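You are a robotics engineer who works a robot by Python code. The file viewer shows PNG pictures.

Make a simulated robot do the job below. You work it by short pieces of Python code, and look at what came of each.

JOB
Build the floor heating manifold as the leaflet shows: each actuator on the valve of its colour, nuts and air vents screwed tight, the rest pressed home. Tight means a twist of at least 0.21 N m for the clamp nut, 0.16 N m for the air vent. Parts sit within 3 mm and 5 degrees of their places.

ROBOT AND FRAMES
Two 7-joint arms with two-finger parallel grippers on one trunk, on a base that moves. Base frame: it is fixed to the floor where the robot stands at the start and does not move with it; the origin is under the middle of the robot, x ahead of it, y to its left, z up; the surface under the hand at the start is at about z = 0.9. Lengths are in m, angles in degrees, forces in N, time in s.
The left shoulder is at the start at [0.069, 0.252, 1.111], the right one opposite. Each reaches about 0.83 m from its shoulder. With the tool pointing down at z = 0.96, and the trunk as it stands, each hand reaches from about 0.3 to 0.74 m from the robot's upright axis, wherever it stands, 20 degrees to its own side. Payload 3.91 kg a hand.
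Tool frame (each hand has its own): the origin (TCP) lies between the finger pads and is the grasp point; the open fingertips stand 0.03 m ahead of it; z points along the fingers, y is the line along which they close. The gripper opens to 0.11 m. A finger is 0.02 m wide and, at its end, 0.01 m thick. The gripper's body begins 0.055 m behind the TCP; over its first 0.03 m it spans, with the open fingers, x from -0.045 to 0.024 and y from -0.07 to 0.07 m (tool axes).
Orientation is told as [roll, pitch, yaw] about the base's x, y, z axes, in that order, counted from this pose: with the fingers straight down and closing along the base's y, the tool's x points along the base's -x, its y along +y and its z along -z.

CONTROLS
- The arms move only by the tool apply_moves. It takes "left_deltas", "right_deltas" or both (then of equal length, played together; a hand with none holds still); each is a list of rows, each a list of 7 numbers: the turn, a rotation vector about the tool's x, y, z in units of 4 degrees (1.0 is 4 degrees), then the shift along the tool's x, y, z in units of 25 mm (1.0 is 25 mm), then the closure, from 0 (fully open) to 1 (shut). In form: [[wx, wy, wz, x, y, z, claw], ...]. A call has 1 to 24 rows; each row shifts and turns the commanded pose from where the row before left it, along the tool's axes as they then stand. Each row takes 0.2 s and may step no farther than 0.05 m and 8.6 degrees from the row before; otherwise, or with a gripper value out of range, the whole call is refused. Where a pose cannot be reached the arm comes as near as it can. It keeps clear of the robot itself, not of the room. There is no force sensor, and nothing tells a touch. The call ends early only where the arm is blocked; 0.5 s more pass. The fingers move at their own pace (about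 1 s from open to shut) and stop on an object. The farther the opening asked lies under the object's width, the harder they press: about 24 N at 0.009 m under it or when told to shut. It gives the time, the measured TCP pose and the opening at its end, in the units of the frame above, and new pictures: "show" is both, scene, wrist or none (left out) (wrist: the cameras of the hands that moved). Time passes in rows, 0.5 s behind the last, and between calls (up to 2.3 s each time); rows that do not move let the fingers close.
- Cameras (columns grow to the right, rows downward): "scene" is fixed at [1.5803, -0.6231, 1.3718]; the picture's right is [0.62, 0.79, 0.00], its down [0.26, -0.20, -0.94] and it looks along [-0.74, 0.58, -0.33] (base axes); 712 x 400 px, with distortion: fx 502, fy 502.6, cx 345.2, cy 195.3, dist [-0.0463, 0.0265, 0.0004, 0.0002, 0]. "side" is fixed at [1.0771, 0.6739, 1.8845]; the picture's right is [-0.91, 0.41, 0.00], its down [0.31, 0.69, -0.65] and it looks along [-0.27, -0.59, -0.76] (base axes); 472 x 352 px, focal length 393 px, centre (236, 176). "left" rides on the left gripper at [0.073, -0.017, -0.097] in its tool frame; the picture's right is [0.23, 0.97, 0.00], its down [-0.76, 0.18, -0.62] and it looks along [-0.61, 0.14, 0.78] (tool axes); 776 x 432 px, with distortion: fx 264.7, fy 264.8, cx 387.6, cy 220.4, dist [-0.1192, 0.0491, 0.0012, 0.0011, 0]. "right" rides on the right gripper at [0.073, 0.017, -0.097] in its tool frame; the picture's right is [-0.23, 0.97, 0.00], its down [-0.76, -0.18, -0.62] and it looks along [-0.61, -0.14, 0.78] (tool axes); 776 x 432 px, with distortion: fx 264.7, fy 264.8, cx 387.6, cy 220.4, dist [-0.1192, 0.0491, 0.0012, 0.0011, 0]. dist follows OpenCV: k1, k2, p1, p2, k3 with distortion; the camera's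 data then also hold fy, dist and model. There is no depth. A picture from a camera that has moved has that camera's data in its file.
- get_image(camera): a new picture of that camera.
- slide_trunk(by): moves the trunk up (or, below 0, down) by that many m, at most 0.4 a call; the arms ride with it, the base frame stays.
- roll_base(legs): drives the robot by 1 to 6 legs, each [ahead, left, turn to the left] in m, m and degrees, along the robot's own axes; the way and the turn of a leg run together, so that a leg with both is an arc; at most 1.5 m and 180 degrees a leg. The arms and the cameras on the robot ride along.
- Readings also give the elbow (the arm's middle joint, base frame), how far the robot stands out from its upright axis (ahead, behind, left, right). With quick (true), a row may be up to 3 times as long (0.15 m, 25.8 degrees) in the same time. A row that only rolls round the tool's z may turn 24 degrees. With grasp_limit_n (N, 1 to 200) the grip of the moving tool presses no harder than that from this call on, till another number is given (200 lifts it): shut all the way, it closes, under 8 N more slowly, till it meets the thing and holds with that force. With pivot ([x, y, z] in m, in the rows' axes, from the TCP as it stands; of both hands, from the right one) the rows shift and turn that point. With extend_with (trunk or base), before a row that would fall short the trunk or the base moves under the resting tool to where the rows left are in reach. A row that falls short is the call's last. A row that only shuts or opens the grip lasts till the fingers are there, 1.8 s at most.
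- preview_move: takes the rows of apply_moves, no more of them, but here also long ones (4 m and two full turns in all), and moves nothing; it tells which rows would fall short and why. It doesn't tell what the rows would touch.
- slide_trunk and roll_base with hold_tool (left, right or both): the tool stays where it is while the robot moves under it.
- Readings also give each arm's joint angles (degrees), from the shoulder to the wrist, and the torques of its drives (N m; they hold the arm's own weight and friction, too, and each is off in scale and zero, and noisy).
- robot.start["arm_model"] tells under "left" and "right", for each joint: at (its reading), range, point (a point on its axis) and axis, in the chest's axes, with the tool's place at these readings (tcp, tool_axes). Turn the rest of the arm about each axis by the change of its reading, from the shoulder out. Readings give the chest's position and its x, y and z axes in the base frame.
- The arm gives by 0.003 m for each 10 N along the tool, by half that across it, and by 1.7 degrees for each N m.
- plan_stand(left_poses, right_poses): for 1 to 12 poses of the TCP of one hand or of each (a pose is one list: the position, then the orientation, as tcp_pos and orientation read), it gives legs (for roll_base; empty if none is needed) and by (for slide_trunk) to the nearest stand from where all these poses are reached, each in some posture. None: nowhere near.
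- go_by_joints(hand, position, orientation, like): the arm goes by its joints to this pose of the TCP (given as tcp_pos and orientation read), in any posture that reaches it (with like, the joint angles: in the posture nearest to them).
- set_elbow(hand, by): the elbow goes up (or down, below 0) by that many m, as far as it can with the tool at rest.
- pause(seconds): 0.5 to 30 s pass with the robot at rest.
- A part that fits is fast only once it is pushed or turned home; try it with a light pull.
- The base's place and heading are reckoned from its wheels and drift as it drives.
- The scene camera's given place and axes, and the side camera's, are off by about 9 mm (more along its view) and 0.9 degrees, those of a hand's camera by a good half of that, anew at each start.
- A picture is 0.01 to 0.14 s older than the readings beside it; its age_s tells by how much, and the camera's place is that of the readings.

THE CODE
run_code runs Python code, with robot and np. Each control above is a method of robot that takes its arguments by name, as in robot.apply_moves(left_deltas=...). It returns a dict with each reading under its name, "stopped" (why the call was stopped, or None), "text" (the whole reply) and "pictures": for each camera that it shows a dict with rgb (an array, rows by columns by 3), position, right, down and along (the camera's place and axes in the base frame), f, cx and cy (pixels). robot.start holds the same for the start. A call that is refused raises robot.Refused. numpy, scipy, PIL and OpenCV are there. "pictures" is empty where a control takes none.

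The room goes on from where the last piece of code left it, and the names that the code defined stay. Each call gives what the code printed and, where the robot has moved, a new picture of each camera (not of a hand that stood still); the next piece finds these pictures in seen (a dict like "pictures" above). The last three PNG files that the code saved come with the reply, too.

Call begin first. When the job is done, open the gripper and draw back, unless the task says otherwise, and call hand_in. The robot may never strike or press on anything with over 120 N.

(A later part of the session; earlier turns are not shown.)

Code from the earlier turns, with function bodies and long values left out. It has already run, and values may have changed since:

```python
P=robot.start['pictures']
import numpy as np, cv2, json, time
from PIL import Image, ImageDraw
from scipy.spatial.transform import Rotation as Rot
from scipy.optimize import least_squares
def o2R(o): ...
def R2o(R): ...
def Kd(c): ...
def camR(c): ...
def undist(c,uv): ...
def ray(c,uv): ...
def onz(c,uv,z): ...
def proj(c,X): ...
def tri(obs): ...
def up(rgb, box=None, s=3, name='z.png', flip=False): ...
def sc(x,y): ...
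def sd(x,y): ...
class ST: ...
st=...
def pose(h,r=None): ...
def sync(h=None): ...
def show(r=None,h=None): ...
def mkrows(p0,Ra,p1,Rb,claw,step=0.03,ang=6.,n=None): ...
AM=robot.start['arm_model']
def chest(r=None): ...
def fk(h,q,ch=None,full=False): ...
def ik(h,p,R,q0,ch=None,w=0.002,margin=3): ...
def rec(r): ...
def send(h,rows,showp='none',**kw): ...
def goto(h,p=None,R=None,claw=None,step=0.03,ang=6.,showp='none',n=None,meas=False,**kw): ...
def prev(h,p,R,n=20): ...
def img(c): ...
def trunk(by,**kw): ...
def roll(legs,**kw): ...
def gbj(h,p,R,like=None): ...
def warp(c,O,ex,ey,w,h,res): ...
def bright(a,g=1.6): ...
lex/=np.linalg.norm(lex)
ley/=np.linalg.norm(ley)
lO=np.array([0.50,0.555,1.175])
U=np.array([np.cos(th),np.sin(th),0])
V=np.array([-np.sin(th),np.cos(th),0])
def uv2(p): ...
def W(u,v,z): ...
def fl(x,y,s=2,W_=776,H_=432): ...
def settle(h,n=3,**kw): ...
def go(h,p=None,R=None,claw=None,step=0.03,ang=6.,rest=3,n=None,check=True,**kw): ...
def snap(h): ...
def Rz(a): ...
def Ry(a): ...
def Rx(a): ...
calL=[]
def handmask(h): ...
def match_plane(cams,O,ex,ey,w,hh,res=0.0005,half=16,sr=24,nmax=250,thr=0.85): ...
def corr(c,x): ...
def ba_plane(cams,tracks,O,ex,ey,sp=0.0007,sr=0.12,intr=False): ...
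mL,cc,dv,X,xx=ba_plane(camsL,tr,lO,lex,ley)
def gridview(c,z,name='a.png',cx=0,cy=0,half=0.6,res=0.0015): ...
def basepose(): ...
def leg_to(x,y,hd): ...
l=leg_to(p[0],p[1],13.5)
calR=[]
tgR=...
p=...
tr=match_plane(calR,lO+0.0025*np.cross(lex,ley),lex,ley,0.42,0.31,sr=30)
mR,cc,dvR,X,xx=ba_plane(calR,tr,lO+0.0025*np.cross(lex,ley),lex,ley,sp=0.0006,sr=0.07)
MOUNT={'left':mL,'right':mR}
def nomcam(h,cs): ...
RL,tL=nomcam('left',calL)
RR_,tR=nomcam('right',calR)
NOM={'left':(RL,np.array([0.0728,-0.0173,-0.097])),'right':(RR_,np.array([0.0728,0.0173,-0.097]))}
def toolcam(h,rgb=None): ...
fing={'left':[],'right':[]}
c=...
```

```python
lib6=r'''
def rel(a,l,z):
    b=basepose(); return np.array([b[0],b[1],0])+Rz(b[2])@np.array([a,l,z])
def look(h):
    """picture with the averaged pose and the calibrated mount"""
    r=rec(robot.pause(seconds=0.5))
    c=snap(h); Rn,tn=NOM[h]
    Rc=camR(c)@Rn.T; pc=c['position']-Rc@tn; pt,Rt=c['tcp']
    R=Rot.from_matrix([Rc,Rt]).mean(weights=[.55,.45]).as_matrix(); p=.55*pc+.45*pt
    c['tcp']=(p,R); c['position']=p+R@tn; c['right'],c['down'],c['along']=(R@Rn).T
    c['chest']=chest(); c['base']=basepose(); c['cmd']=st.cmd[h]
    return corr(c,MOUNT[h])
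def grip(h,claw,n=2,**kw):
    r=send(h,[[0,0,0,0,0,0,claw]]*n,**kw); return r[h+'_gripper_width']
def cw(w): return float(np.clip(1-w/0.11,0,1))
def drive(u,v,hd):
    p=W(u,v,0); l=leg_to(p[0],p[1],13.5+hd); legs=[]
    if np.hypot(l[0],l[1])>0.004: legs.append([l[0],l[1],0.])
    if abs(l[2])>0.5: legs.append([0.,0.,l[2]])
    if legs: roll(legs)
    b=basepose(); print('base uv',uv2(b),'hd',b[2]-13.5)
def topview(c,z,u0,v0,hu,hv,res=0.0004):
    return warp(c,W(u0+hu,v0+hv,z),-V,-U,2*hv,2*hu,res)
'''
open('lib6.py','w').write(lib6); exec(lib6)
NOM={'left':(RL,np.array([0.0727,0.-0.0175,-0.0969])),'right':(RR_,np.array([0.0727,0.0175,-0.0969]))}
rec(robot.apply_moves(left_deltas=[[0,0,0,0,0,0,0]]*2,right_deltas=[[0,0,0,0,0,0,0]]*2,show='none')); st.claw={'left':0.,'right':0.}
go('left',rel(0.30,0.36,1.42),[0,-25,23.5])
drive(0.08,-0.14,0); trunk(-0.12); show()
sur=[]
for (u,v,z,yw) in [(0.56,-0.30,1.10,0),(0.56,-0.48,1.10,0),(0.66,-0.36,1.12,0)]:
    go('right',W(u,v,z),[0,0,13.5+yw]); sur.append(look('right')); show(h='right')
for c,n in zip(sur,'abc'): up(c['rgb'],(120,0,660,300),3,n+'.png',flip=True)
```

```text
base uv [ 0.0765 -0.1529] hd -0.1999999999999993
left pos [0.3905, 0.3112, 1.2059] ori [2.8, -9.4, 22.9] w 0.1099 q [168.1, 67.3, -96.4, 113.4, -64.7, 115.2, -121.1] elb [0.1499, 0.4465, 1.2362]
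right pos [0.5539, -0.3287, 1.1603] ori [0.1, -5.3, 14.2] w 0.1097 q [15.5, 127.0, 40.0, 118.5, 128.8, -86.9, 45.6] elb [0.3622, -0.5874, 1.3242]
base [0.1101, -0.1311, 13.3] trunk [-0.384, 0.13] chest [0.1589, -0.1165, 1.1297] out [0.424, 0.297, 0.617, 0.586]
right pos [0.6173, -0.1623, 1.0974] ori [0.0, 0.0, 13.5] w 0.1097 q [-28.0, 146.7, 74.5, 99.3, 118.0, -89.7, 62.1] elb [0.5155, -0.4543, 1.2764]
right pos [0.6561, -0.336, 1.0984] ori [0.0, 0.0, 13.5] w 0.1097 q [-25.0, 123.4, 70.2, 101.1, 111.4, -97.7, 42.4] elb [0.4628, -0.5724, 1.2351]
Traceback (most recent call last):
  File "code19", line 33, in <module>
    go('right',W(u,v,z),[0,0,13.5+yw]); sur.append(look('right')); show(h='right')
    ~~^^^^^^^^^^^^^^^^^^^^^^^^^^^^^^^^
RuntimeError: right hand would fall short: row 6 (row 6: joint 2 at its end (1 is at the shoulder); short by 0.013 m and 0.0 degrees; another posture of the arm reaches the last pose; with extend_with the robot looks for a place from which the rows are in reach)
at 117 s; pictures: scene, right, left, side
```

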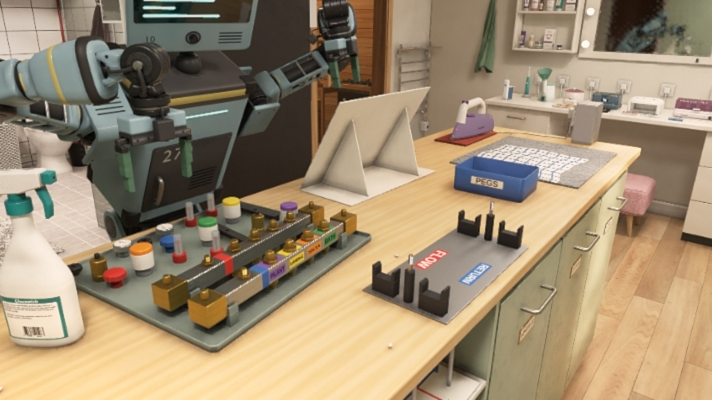

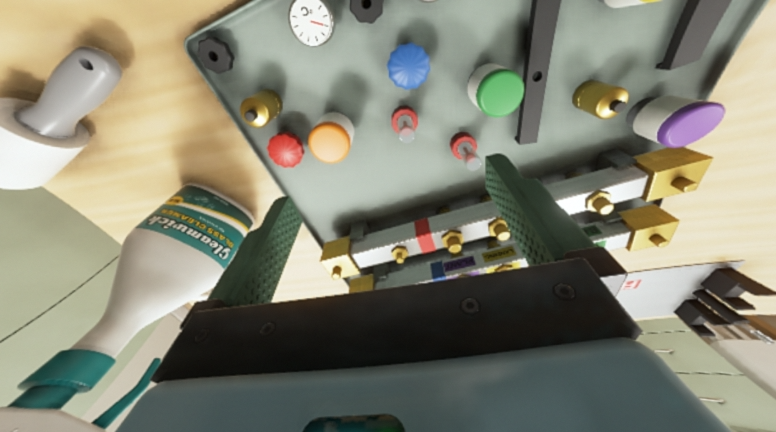

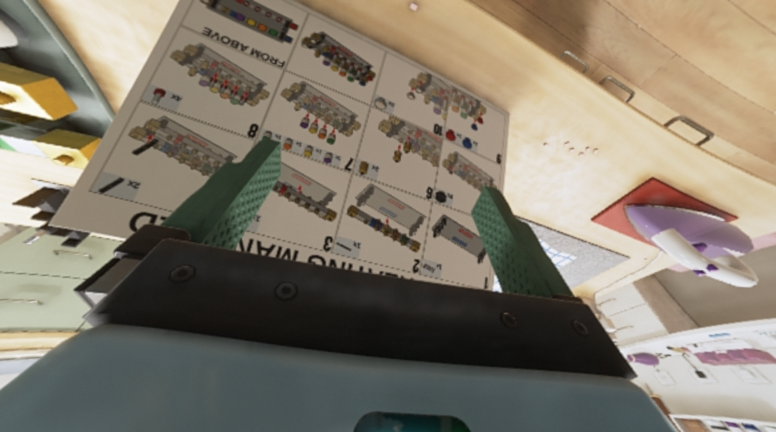

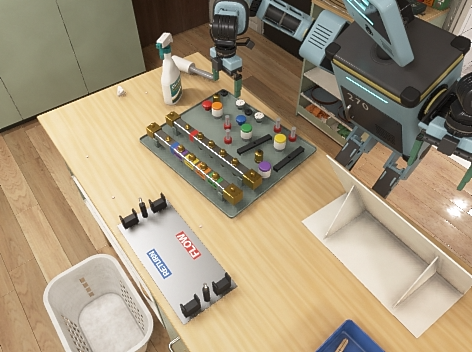

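```python
for c,n in zip(sur,'ab'): up(c['rgb'],(120,0,730,300),2.6,n+'.png',flip=True)
def chest_model(z,b=(0,0,0)):
    x=np.interp(z,[1.0,1.1207,1.1507,1.253],[0.085,0.052,0.0435,-0.005]); pt=np.interp(z,[1.0,1.1207,1.1507,1.253],[42,29,25.2,9.8])
    return np.array([b[0],b[1],0])+Rz(b[2])@np.array([x,0,z]),Rz(b[2])@Ry(pt)
def ikm(h,p,R,q0,ch,ez=1.08):
    rg=np.array(AM[h]['range']); mid=rg.mean(1); hw=(rg[:,1]-rg[:,0])/2
    def f(q):
        P_,RR,pts,_=fk(h,q,ch,True); m=hw-np.abs(q-mid)
        return np.r_[(P_-p)*300,Rot.from_matrix(RR@R.T).as_rotvec()*60,np.maximum(0,30-m)[:6]*0.01,max(0,ez-pts[3][2])*10]
    s=least_squares(f,np.clip(q0,rg[:,0]+1,rg[:,1]-1),bounds=(rg[:,0],rg[:,1]),max_nfev=40)
    q=s.x; ok=np.linalg.norm(s.fun[:6])<0.3 and s.fun[-1]<0.2
    return q,((hw-np.abs(q-mid))[:6].min() if ok else -1)
print(chest())
t0=time.time()
for cz in (1.13,1.25):
  ch=chest_model(cz)
  for fam,q0 in (('A',[130,20,-70,70,-70,90,-80]),('B',[-25,123,-70,100,-111,-97,-42])):
    print('left',cz,fam,'cols y -0.1..0.7')
    for x in (0.3,0.4,0.5,0.6,0.67):
        print(x,[int(ikm('left',np.array([x,y,0.98]),o2R([0,0,0 if fam=='B' else 0]),np.array(q0,float),ch)[1]) for y in (-.1,0.05,.2,.35,.5,.65)])
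print(time.time()-t0)
```

```text
(array([ 0.1602, -0.116 ,  1.13  ]), array([[ 0.8571, -0.2338,  0.4591],
       [ 0.2061,  0.9723,  0.1104],
       [-0.4722,  0.    ,  0.8815]]))
left 1.13 A cols y -0.1..0.7
0.3 [18, 11, -1, 0, 17, -1]
0.4 [20, 28, 17, 19, 17, -1]
0.5 [17, 29, 29, 28, 24, -1]
0.6 [0, 29, 29, 29, -1, -1]
0.67 [-1, 15, 28, 27, -1, -1]
left 1.13 B cols y -0.1..0.7
0.3 [-1, -1, -1, -1, -1, -1]
0.4 [-1, -1, 11, -1, -1, -1]
0.5 [-1, -1, -1, -1, -1, -1]
0.6 [-1, -1, -1, -1, -1, -1]
0.67 [-1, -1, -1, -1, -1, -1]
left 1.25 A cols y -0.1..0.7
0.3 [19, 20, 8, 10, 26, -1]
0.4 [19, 31, 28, 30, 36, -1]
0.5 [11, 32, 32, 32, 38, -1]
0.6 [-1, 23, 31, 33, -1, -1]
0.67 [-1, -1, -1, -1, -1, -1]
left 1.25 B cols y -0.1..0.7
0.3 [-1, -1, 7, 10, -1, 0]
0.4 [-1, -1, 3, -1, -1, 0]
0.5 [-1, -1, -1, -1, -1, -1]
0.6 [-1, -1, -1, -1, -1, -1]
0.67 [-1, -1, -1, -1, -1, -1]
11.102264404296875
at 117 s; pictures: a.png, b.png
```

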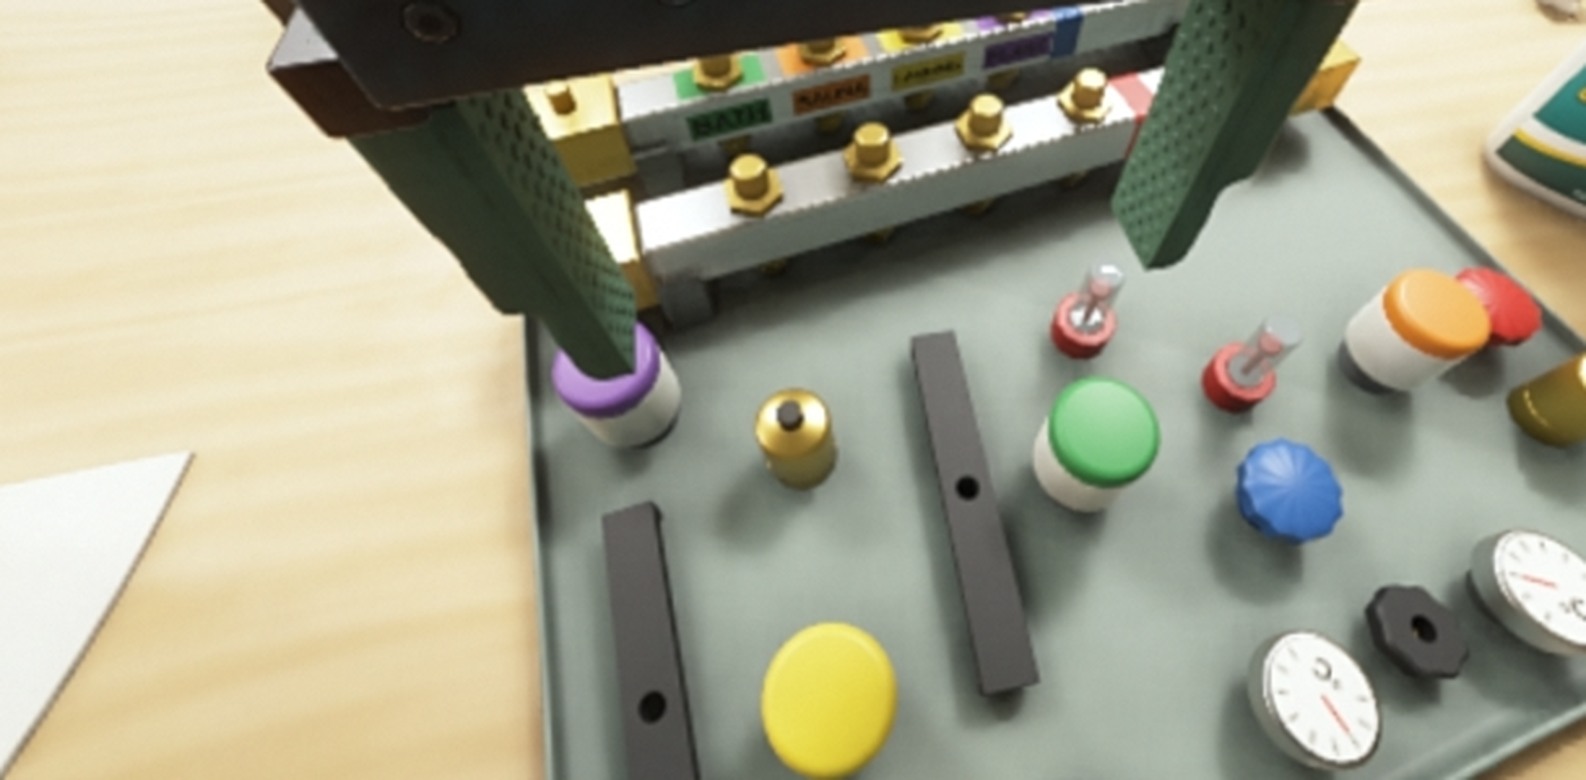

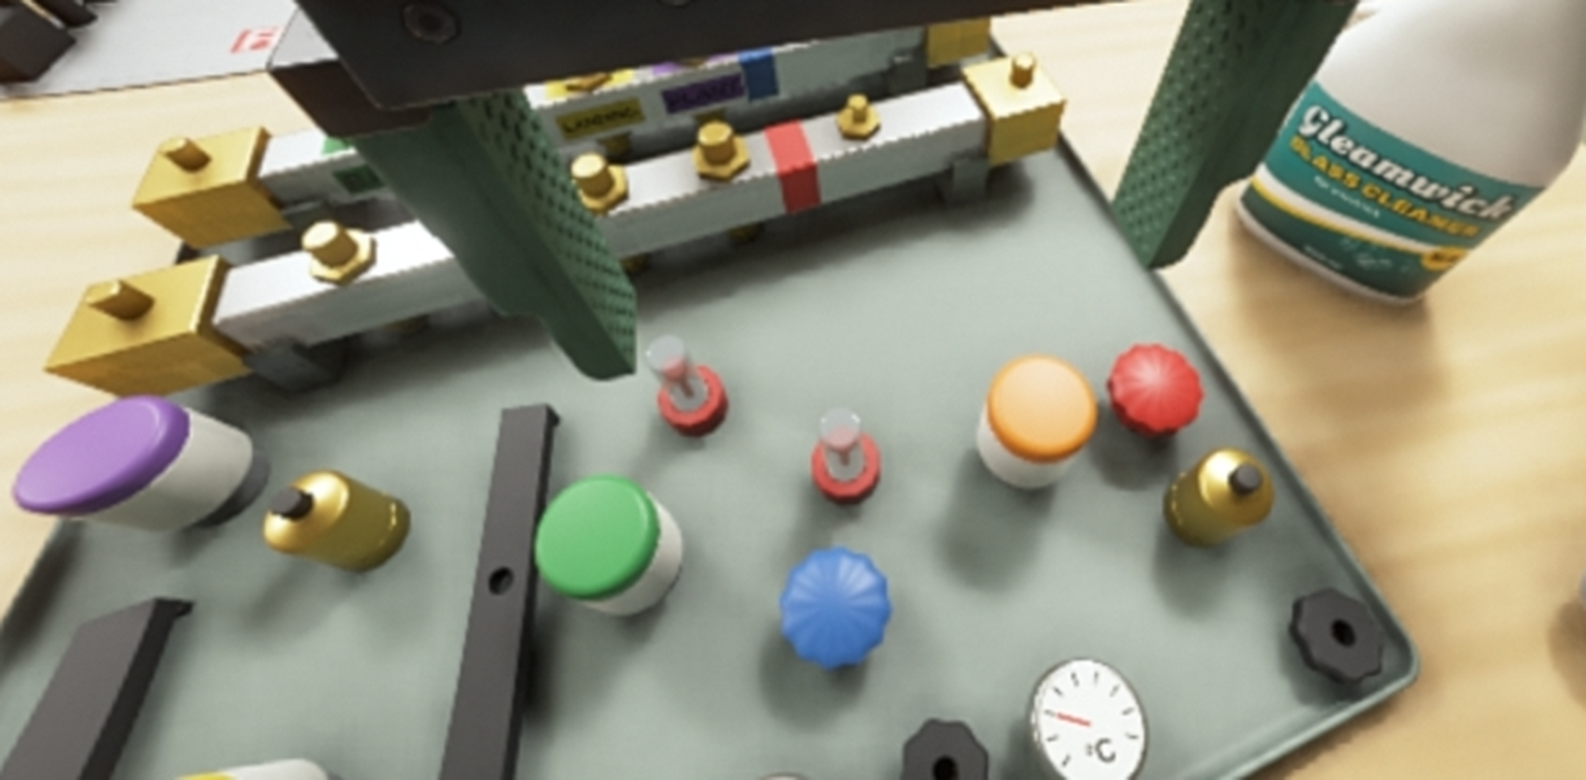

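```python
rng=np.random.default_rng(0)
def sols(h,p,R,ch,n=30,ez=1.08):
    rg=np.array(AM[h]['range']); out=[]
    for i in range(n):
        q,m=ikm(h,np.array(p,float),R,rng.uniform(rg[:,0],rg[:,1]),ch,ez)
        if m>=0 and all(np.abs(q-o[0]).max()>25 for o in out): out.append((q,m,fk(h,q,ch,True)[2][3]))
    for q,m,e in sorted(out,key=lambda o:-o[1]): print(np.round(q),round(m),e)
    return out
ch=chest_model(1.2)
print('right');sols('right',[0.52,-0.2,1.0],o2R([0,0,0]),ch);
print('left');sols('left',[0.52,0.2,1.0],o2R([0,0,0]),ch);
print('left park');sols('left',[0.35,0.2,1.42],o2R([0,-70,0]),chest_model(1.25),ez=0);
```

```text
right
[ 113.   38.  -98.   93.  -86.   85. -125.] 30 [ 0.3192 -0.4331  1.2148]
[100.  38. -79.  93.  84. -96.  55.] 19 [ 0.3187 -0.4321  1.1606]
[ -51.  147.   59.   93.  -73.   70. -128.] 0 [ 0.3176 -0.4132  1.2843]
[-51. 147.  59.  93. 107. -70.  52.] 0 [ 0.3176 -0.4131  1.2843]
left
[ 123.   36. -113.   93.  102.  -76.   54.] 34 [0.3184 0.4234 1.2595]
[ 116.   37. -103.   93.  -83.   82. -125.] 33 [0.3191 0.4309 1.2299]
[101.  38. -81.  93.  85. -95.  55.] 20 [0.3187 0.433  1.1661]
[-51. 147.  59.  93. 107. -70.  52.] 0 [0.3175 0.4132 1.2843]
[ -51.  147.   59.   93.  -73.   70. -128.] 0 [0.3176 0.4132 1.2843]
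left park
[  -9.  128.   75.  137. -100.   80.  -94.] 7 [0.0971 0.4983 1.4573]
[ 14. 136.  49. 137. -96.  62. -91.] 7 [0.0196 0.4683 1.5011]
[ 146.   53.  -78.  137. -105.   95.  -98.] 7 [0.1666 0.5    1.4124]
[-19. 126.  86. 137.  78. -86.  85.] 7 [0.1257 0.5019 1.4393]
[  4. 131.  60. 137.  82. -70.  87.] 7 [0.0563 0.4865 1.4811]
[146.  53. -78. 137.  75. -95.  82.] 7 [0.1665 0.5    1.4123]
at 117 s; pictures: none, as the robot has not moved
```

```python
go('right',W(0.45,-0.48,1.22)); 
trunk(0.08); show()
for q in ([125,25,-60,115,-90,50,-90],[130,30,-70,110,-90,60,-90],[120,20,-45,120,-90,50,-90]):
    p,R,pts,_=fk('left',q,full=True); print(uv2(p),p[2],R2o(R),uv2(pts[3]),pts[3][2])
print(prev('left',rel(0.40,0.22,1.42),[0,-55,0]))
print(prev('right',rel(0.30,-0.50,1.30),[0,-10,0]))
```

```text
left pos [0.3925, 0.3121, 1.2844] ori [2.7, -9.0, 22.9] w 0.1099 q [149.3, 65.6, -90.6, 110.3, -69.1, 115.0, -122.5] elb [0.1469, 0.4405, 1.3162]
right pos [0.5509, -0.3615, 1.2972] ori [0.1, 0.5, 13.1] w 0.1097 q [6.7, 132.6, 35.9, 103.9, 135.5, -95.8, 34.8] elb [0.3326, -0.5733, 1.4372]
base [0.1102, -0.1311, 13.3] trunk [-0.464, 0.05] chest [0.1339, -0.1221, 1.2135] out [0.427, 0.28, 0.611, 0.567]
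[ 0.4306 -0.2273] 1.3941697943583868 [-68.6016 -28.9115  16.8766] [0.4156 0.2192] 1.3116122964140555
[ 0.5134 -0.1752] 1.3512581801932795 [-53.5114 -28.0075  26.0434] [0.3976 0.2441] 1.3287231138825515
[ 0.3475 -0.2223] 1.450184811823525 [-80.3531 -32.4325  11.0698] [0.4296 0.196 ] 1.2930762891786178
every row is in reach
every row is in reach
at 121 s; pictures: scene, right, left, side
```

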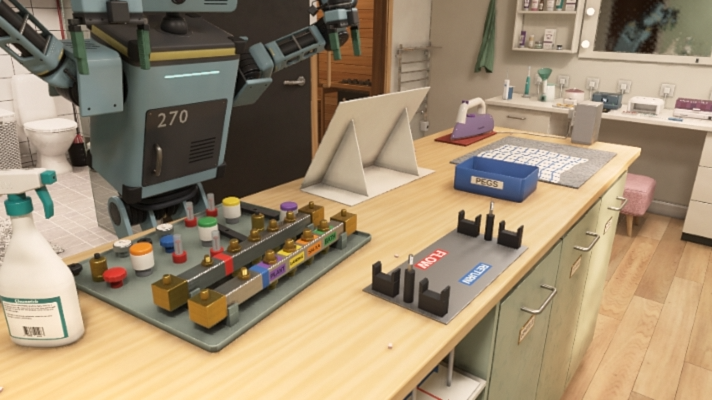

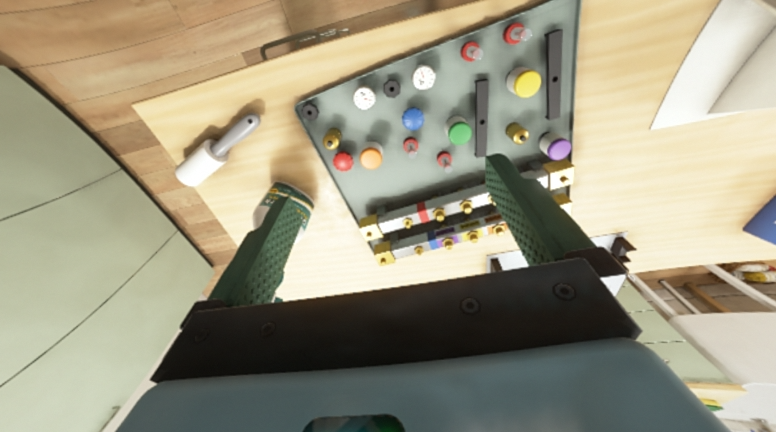

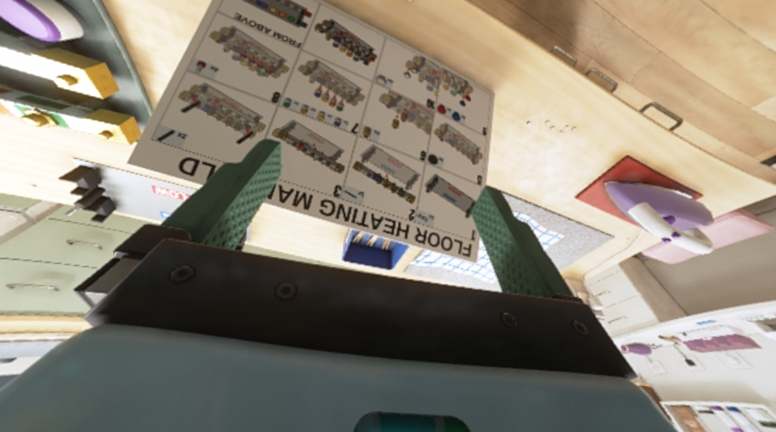

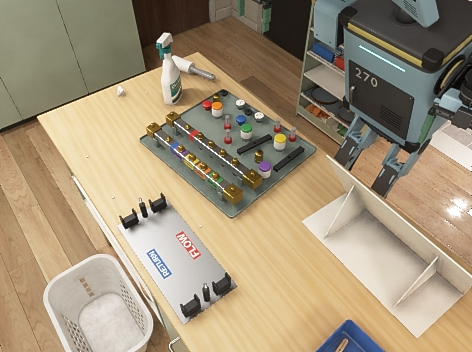

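```python
go('left',rel(0.38,0.22,1.44),[0,-55,13.5]); show(h='left')
go('right',rel(0.32,-0.45,1.33),[0,-20,0]); show(h='right')
q=np.array(st.r['right_joint angles']); qa=q.copy(); qa[0]+=180; qa[1]=180-q[1]; qa[2]-=180
pt,Rt=rel(0.40,-0.35,1.30),o2R([0,-20,13.5])
qb,m=ikm('right',pt,Rt,np.array([140,55,-100,110,100,-90,50.]),chest(),1.25); print(qa,qb,m)
for s in np.linspace(0,1,9):
    p,R,pts,_=fk('right',q+(qb-q)*s,full=True); print(uv2(p),round(p[2],3),uv2(pts[3]),round(pts[3][2],3))
```

```text
left pos [0.428, 0.1699, 1.4404] ori [-0.3, -55.1, 13.7] w 0.1099 q [160.0, 48.6, -76.8, 116.4, -87.5, 100.4, -112.1] elb [0.1791, 0.3848, 1.3993]
right pos [0.5261, -0.4951, 1.3296] ori [0.2, -20.4, 0.2] w 0.1097 q [39.1, 111.9, 21.4, 110.9, 115.0, -103.2, 39.5] elb [0.262, -0.6641, 1.3453]
[ 219.1   68.1 -158.6  110.9  115.  -103.2   39.5] [ 148.7882   67.4257  -87.1718  111.5063  105.8382 -107.1547   46.6991] 7.8453359449401745
[ 0.3967 -0.6034] 1.33 [ 0.0977 -0.7056] 1.344
[ 0.3898 -0.6272] 1.308 [ 0.0886 -0.7191] 1.306
[ 0.3941 -0.6345] 1.285 [ 0.0951 -0.7284] 1.27
[ 0.4076 -0.6268] 1.267 [ 0.1147 -0.7332] 1.243
[ 0.4264 -0.6071] 1.257 [ 0.1434 -0.7336] 1.228
[ 0.4455 -0.5799] 1.257 [ 0.1755 -0.7297] 1.229
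[ 0.4612 -0.5503] 1.266 [ 0.2053 -0.7219] 1.244
[ 0.4713 -0.5236] 1.281 [ 0.2271 -0.7107] 1.272
[ 0.4752 -0.5046] 1.3 [ 0.2366 -0.6966] 1.311
at 125 s; pictures: scene, right, left, side
```

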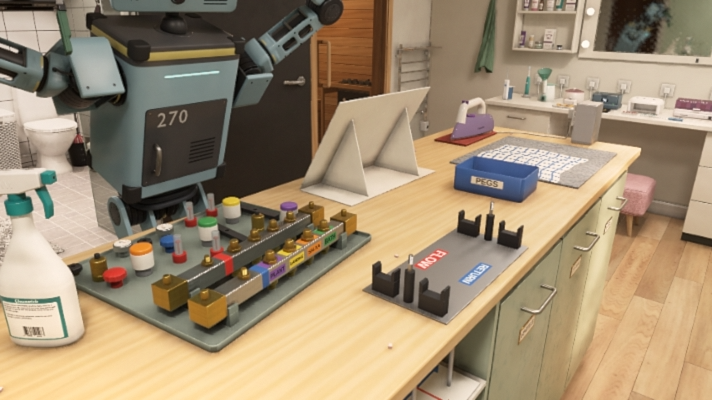

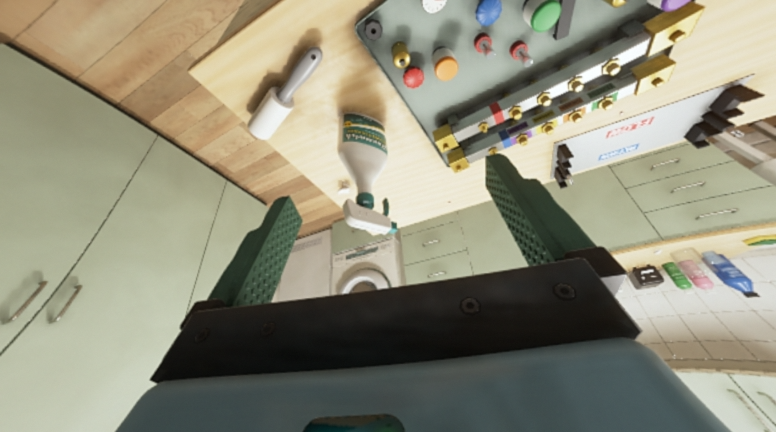

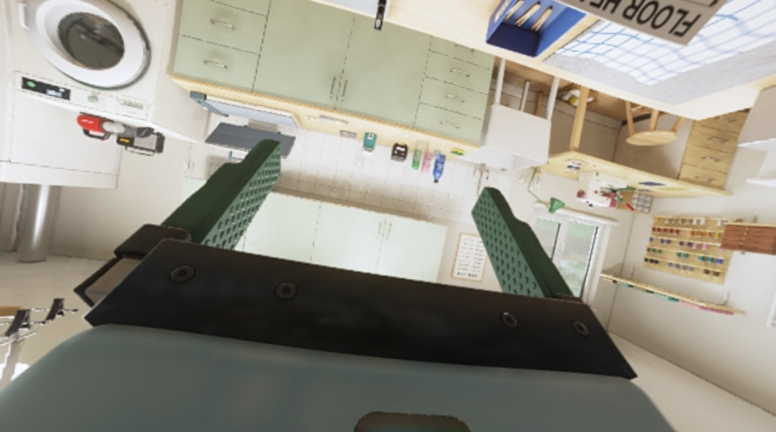

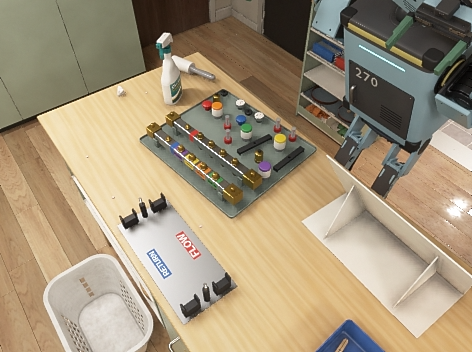

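```python
gbj('right',pt,Rt,like=qb); show(h='right')
for (u,v,z,yw,pi) in [(0.50,-0.40,1.14,0,0),(0.50,-0.25,1.12,0,0),(0.67,-0.38,1.13,0,-10),(0.74,-0.25,1.14,10,-25)]:
    go('right',W(u,v,z),[0,pi,13.5+yw]); sur.append(look('right')); show(h='right')
for c,n in zip([sur[2],sur[4],sur[5]],'abc'): up(c['rgb'],(120,0,730,300),2.6,n+'.png',flip=True)
```

```text
Traceback (most recent call last):
  File "code24", line 2, in <module>
    gbj('right',pt,Rt,like=qb); show(h='right')
    ~~~^^^^^^^^^^^^^^^^^^^^^^^
Refused: it found no way there; nothing moved
at 125 s; pictures: scene, side
```

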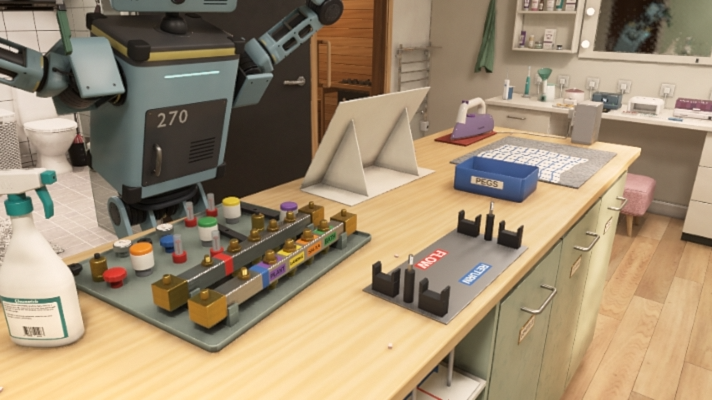

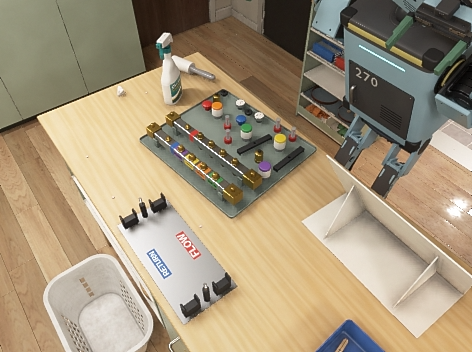

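```python
q=np.array(st.r['right_joint angles'])
qb2=np.array([130,55,-88,111,106,-90,47.])
for s in (0.35,0.7,1.0):
    qq=q+(qb2-q)*s; p,R,pts,_=fk('right',qq,full=True); print(uv2(p),p[2],R2o(R),pts[3][2])
    try: gbj('right',p,R,like=qq); show(h='right')
    except robot.Refused as e: print('refused',e); break
```

```text
[ 0.4398 -0.6051] 1.232688878234027 [ 20.5233 -14.0201  -4.5835] 1.2329841814030964
right pos [0.5688, -0.4856, 1.233] ori [20.7, -13.9, -4.5] w 0.1097 q [55.0, 97.9, -5.5, 110.8, 115.9, -92.7, 39.6] elb [0.2864, -0.6874, 1.2616]
[ 0.5078 -0.4857] 1.1898838082746233 [ 23.1886 -11.0485   9.8254] 1.212676395264183
right pos [0.6084, -0.3536, 1.1904] ori [23.2, -11.0, 9.8] w 0.1097 q [99.9, 71.4, -52.2, 110.7, 108.0, -94.9, 44.7] elb [0.4055, -0.6304, 1.2091]
[ 0.5296 -0.3864] 1.1881618138402017 [  8.0374 -11.6781  23.8756] 1.2896693515131896
right pos [0.6049, -0.2529, 1.1881] ori [8.0, -11.6, 24.1] w 0.1097 q [130.6, 55.0, -89.2, 110.8, 106.3, -89.4, 46.5] elb [0.4622, -0.5668, 1.2929]
at 131 s; pictures: scene, right, side
```

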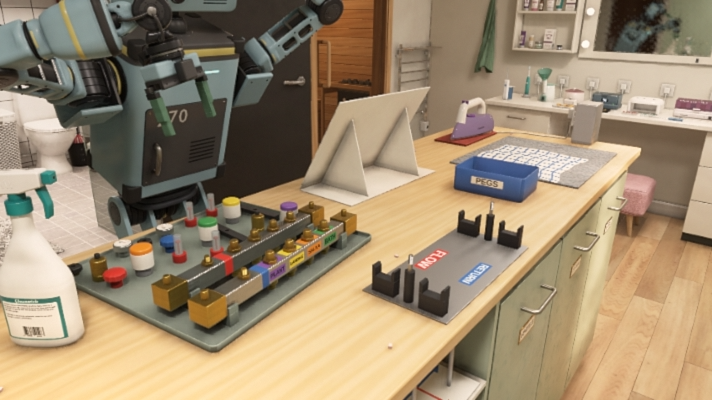

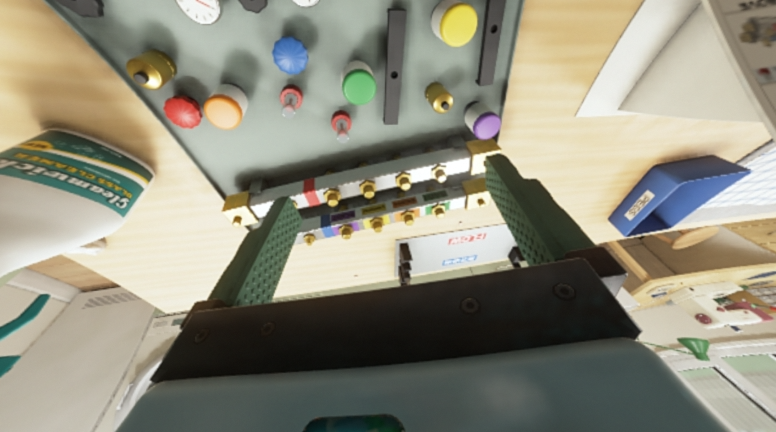

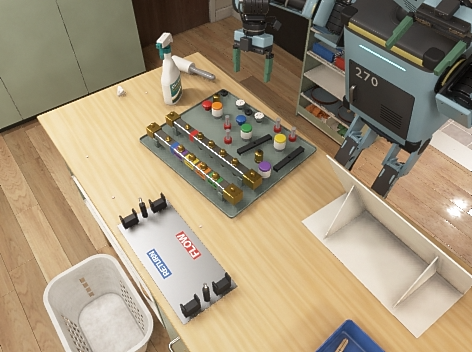

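```python
for (u,v,z,yw,pi) in [(0.50,-0.42,1.14,0,0),(0.50,-0.25,1.12,0,0),(0.67,-0.38,1.13,0,-10),(0.72,-0.25,1.14,10,-25),(0.50,-0.35,1.13,0,-15),(0.41,-0.36,1.02,0,-45)]:
    go('right',W(u,v,z),[0,pi,13.5+yw]); sur.append(look('right')); show(h='right')
for c,n in zip([sur[2],sur[5],sur[7]],'abc'): up(c['rgb'],(120,0,730,300),2.6,n+'.png',flip=True)
```

```text
right pos [0.5835, -0.2919, 1.1382] ori [-0.1, -0.2, 13.5] w 0.1097 q [128.7, 56.4, -94.2, 114.0, 105.5, -97.2, 58.3] elb [0.4615, -0.5716, 1.2802]
right pos [0.5447, -0.1276, 1.1205] ori [0.2, -0.1, 13.3] w 0.1097 q [126.4, 30.4, -94.1, 108.4, 106.6, -89.8, 77.6] elb [0.5228, -0.4351, 1.303]
right pos [0.7412, -0.2151, 1.1305] ori [-0.1, -9.9, 13.3] w 0.1097 q [125.5, 35.7, -97.1, 79.9, 95.8, -87.9, 44.1] elb [0.5214, -0.4687, 1.2826]
right pos [0.7604, -0.0754, 1.1391] ori [-0.1, -25.2, 23.5] w 0.1097 q [123.3, 20.3, -96.0, 73.1, 86.1, -75.0, 44.5] elb [0.5343, -0.3737, 1.2852]
right pos [0.5702, -0.2244, 1.1328] ori [0.0, -15.1, 13.4] w 0.1097 q [130.8, 50.0, -95.8, 124.3, 93.9, -87.3, 74.0] elb [0.4763, -0.5409, 1.2984]
Traceback (most recent call last):
  File "code26", line 3, in <module>
    go('right',W(u,v,z),[0,pi,13.5+yw]); sur.append(look('right')); show(h='right')
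    ~~^^^^^^^^^^^^^^^^^^^^^^^^^^^^^^^^^
RuntimeError: right hand would fall short: row 3, 4, 5 (row 3: joint 4 at its end (1 is at the shoulder); short by 0.021 m and 4.0 degrees; no clear posture reaches the last pose from here; it does with the base -0.1 m ahead and 0.0 to the left; with extend_with the robot looks for a place from which the rows are in reach)
at 143 s; pictures: scene, right, side
```

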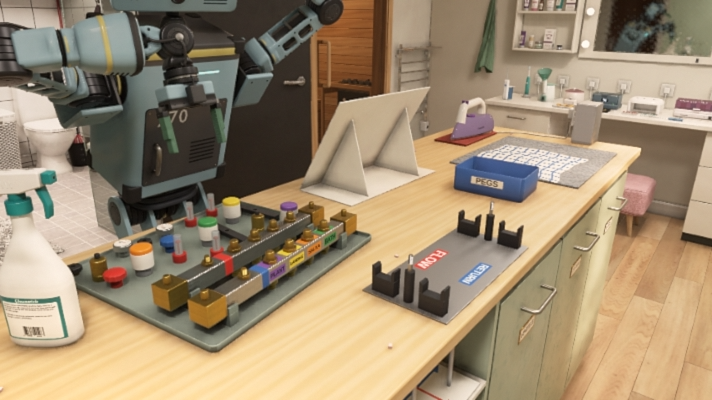

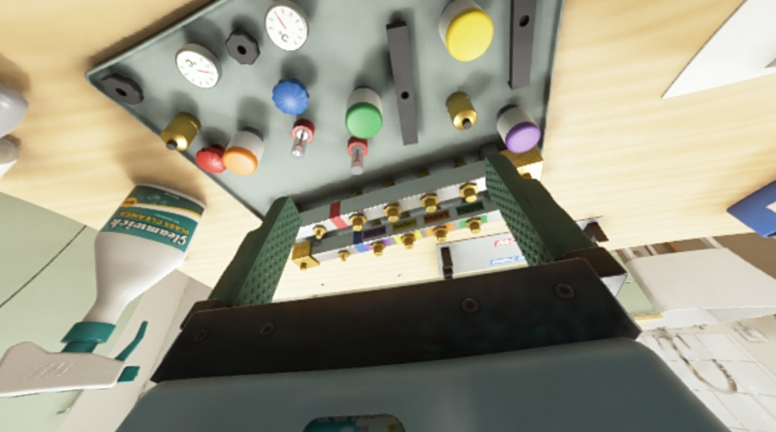

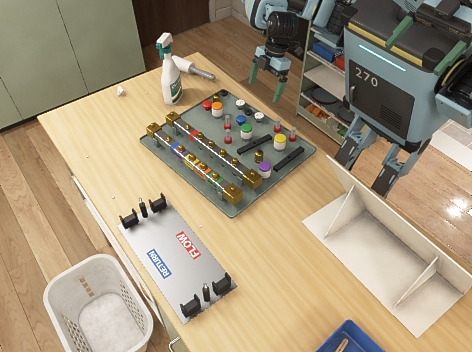

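```python
def gridtop(c,z,u0,v0,hu,hv,res=0.0004,stepg=0.05):
    o=topview(c,z,u0,v0,hu,hv,res).copy()
    for u in np.arange(np.ceil((u0-hu)/stepg)*stepg,u0+hu,stepg):
        y=int((u0+hu-u)/res); cv2.line(o,(0,y),(12,y),(255,0,0),1); cv2.putText(o,'%.2f'%u,(14,y+4),0,.45,(255,0,0),1)
    for v in np.arange(np.ceil((v0-hv)/stepg)*stepg,v0+hv,stepg):
        x=int((v0+hv-v)/res); cv2.line(o,(x,0),(x,12),(255,0,0),1); cv2.putText(o,'%.2f'%v,(x-20,26),0,.45,(255,0,0),1)
    return o
up(sur[2]['rgb'],(150,0,700,260),3,'a.png');up(sur[3]['rgb'],(50,0,600,260),3,'b.png');up(sur[4]['rgb'],(150,0,700,260),3,'c.png')
```

```text
at 143 s; pictures: a.png, b.png, c.png
```

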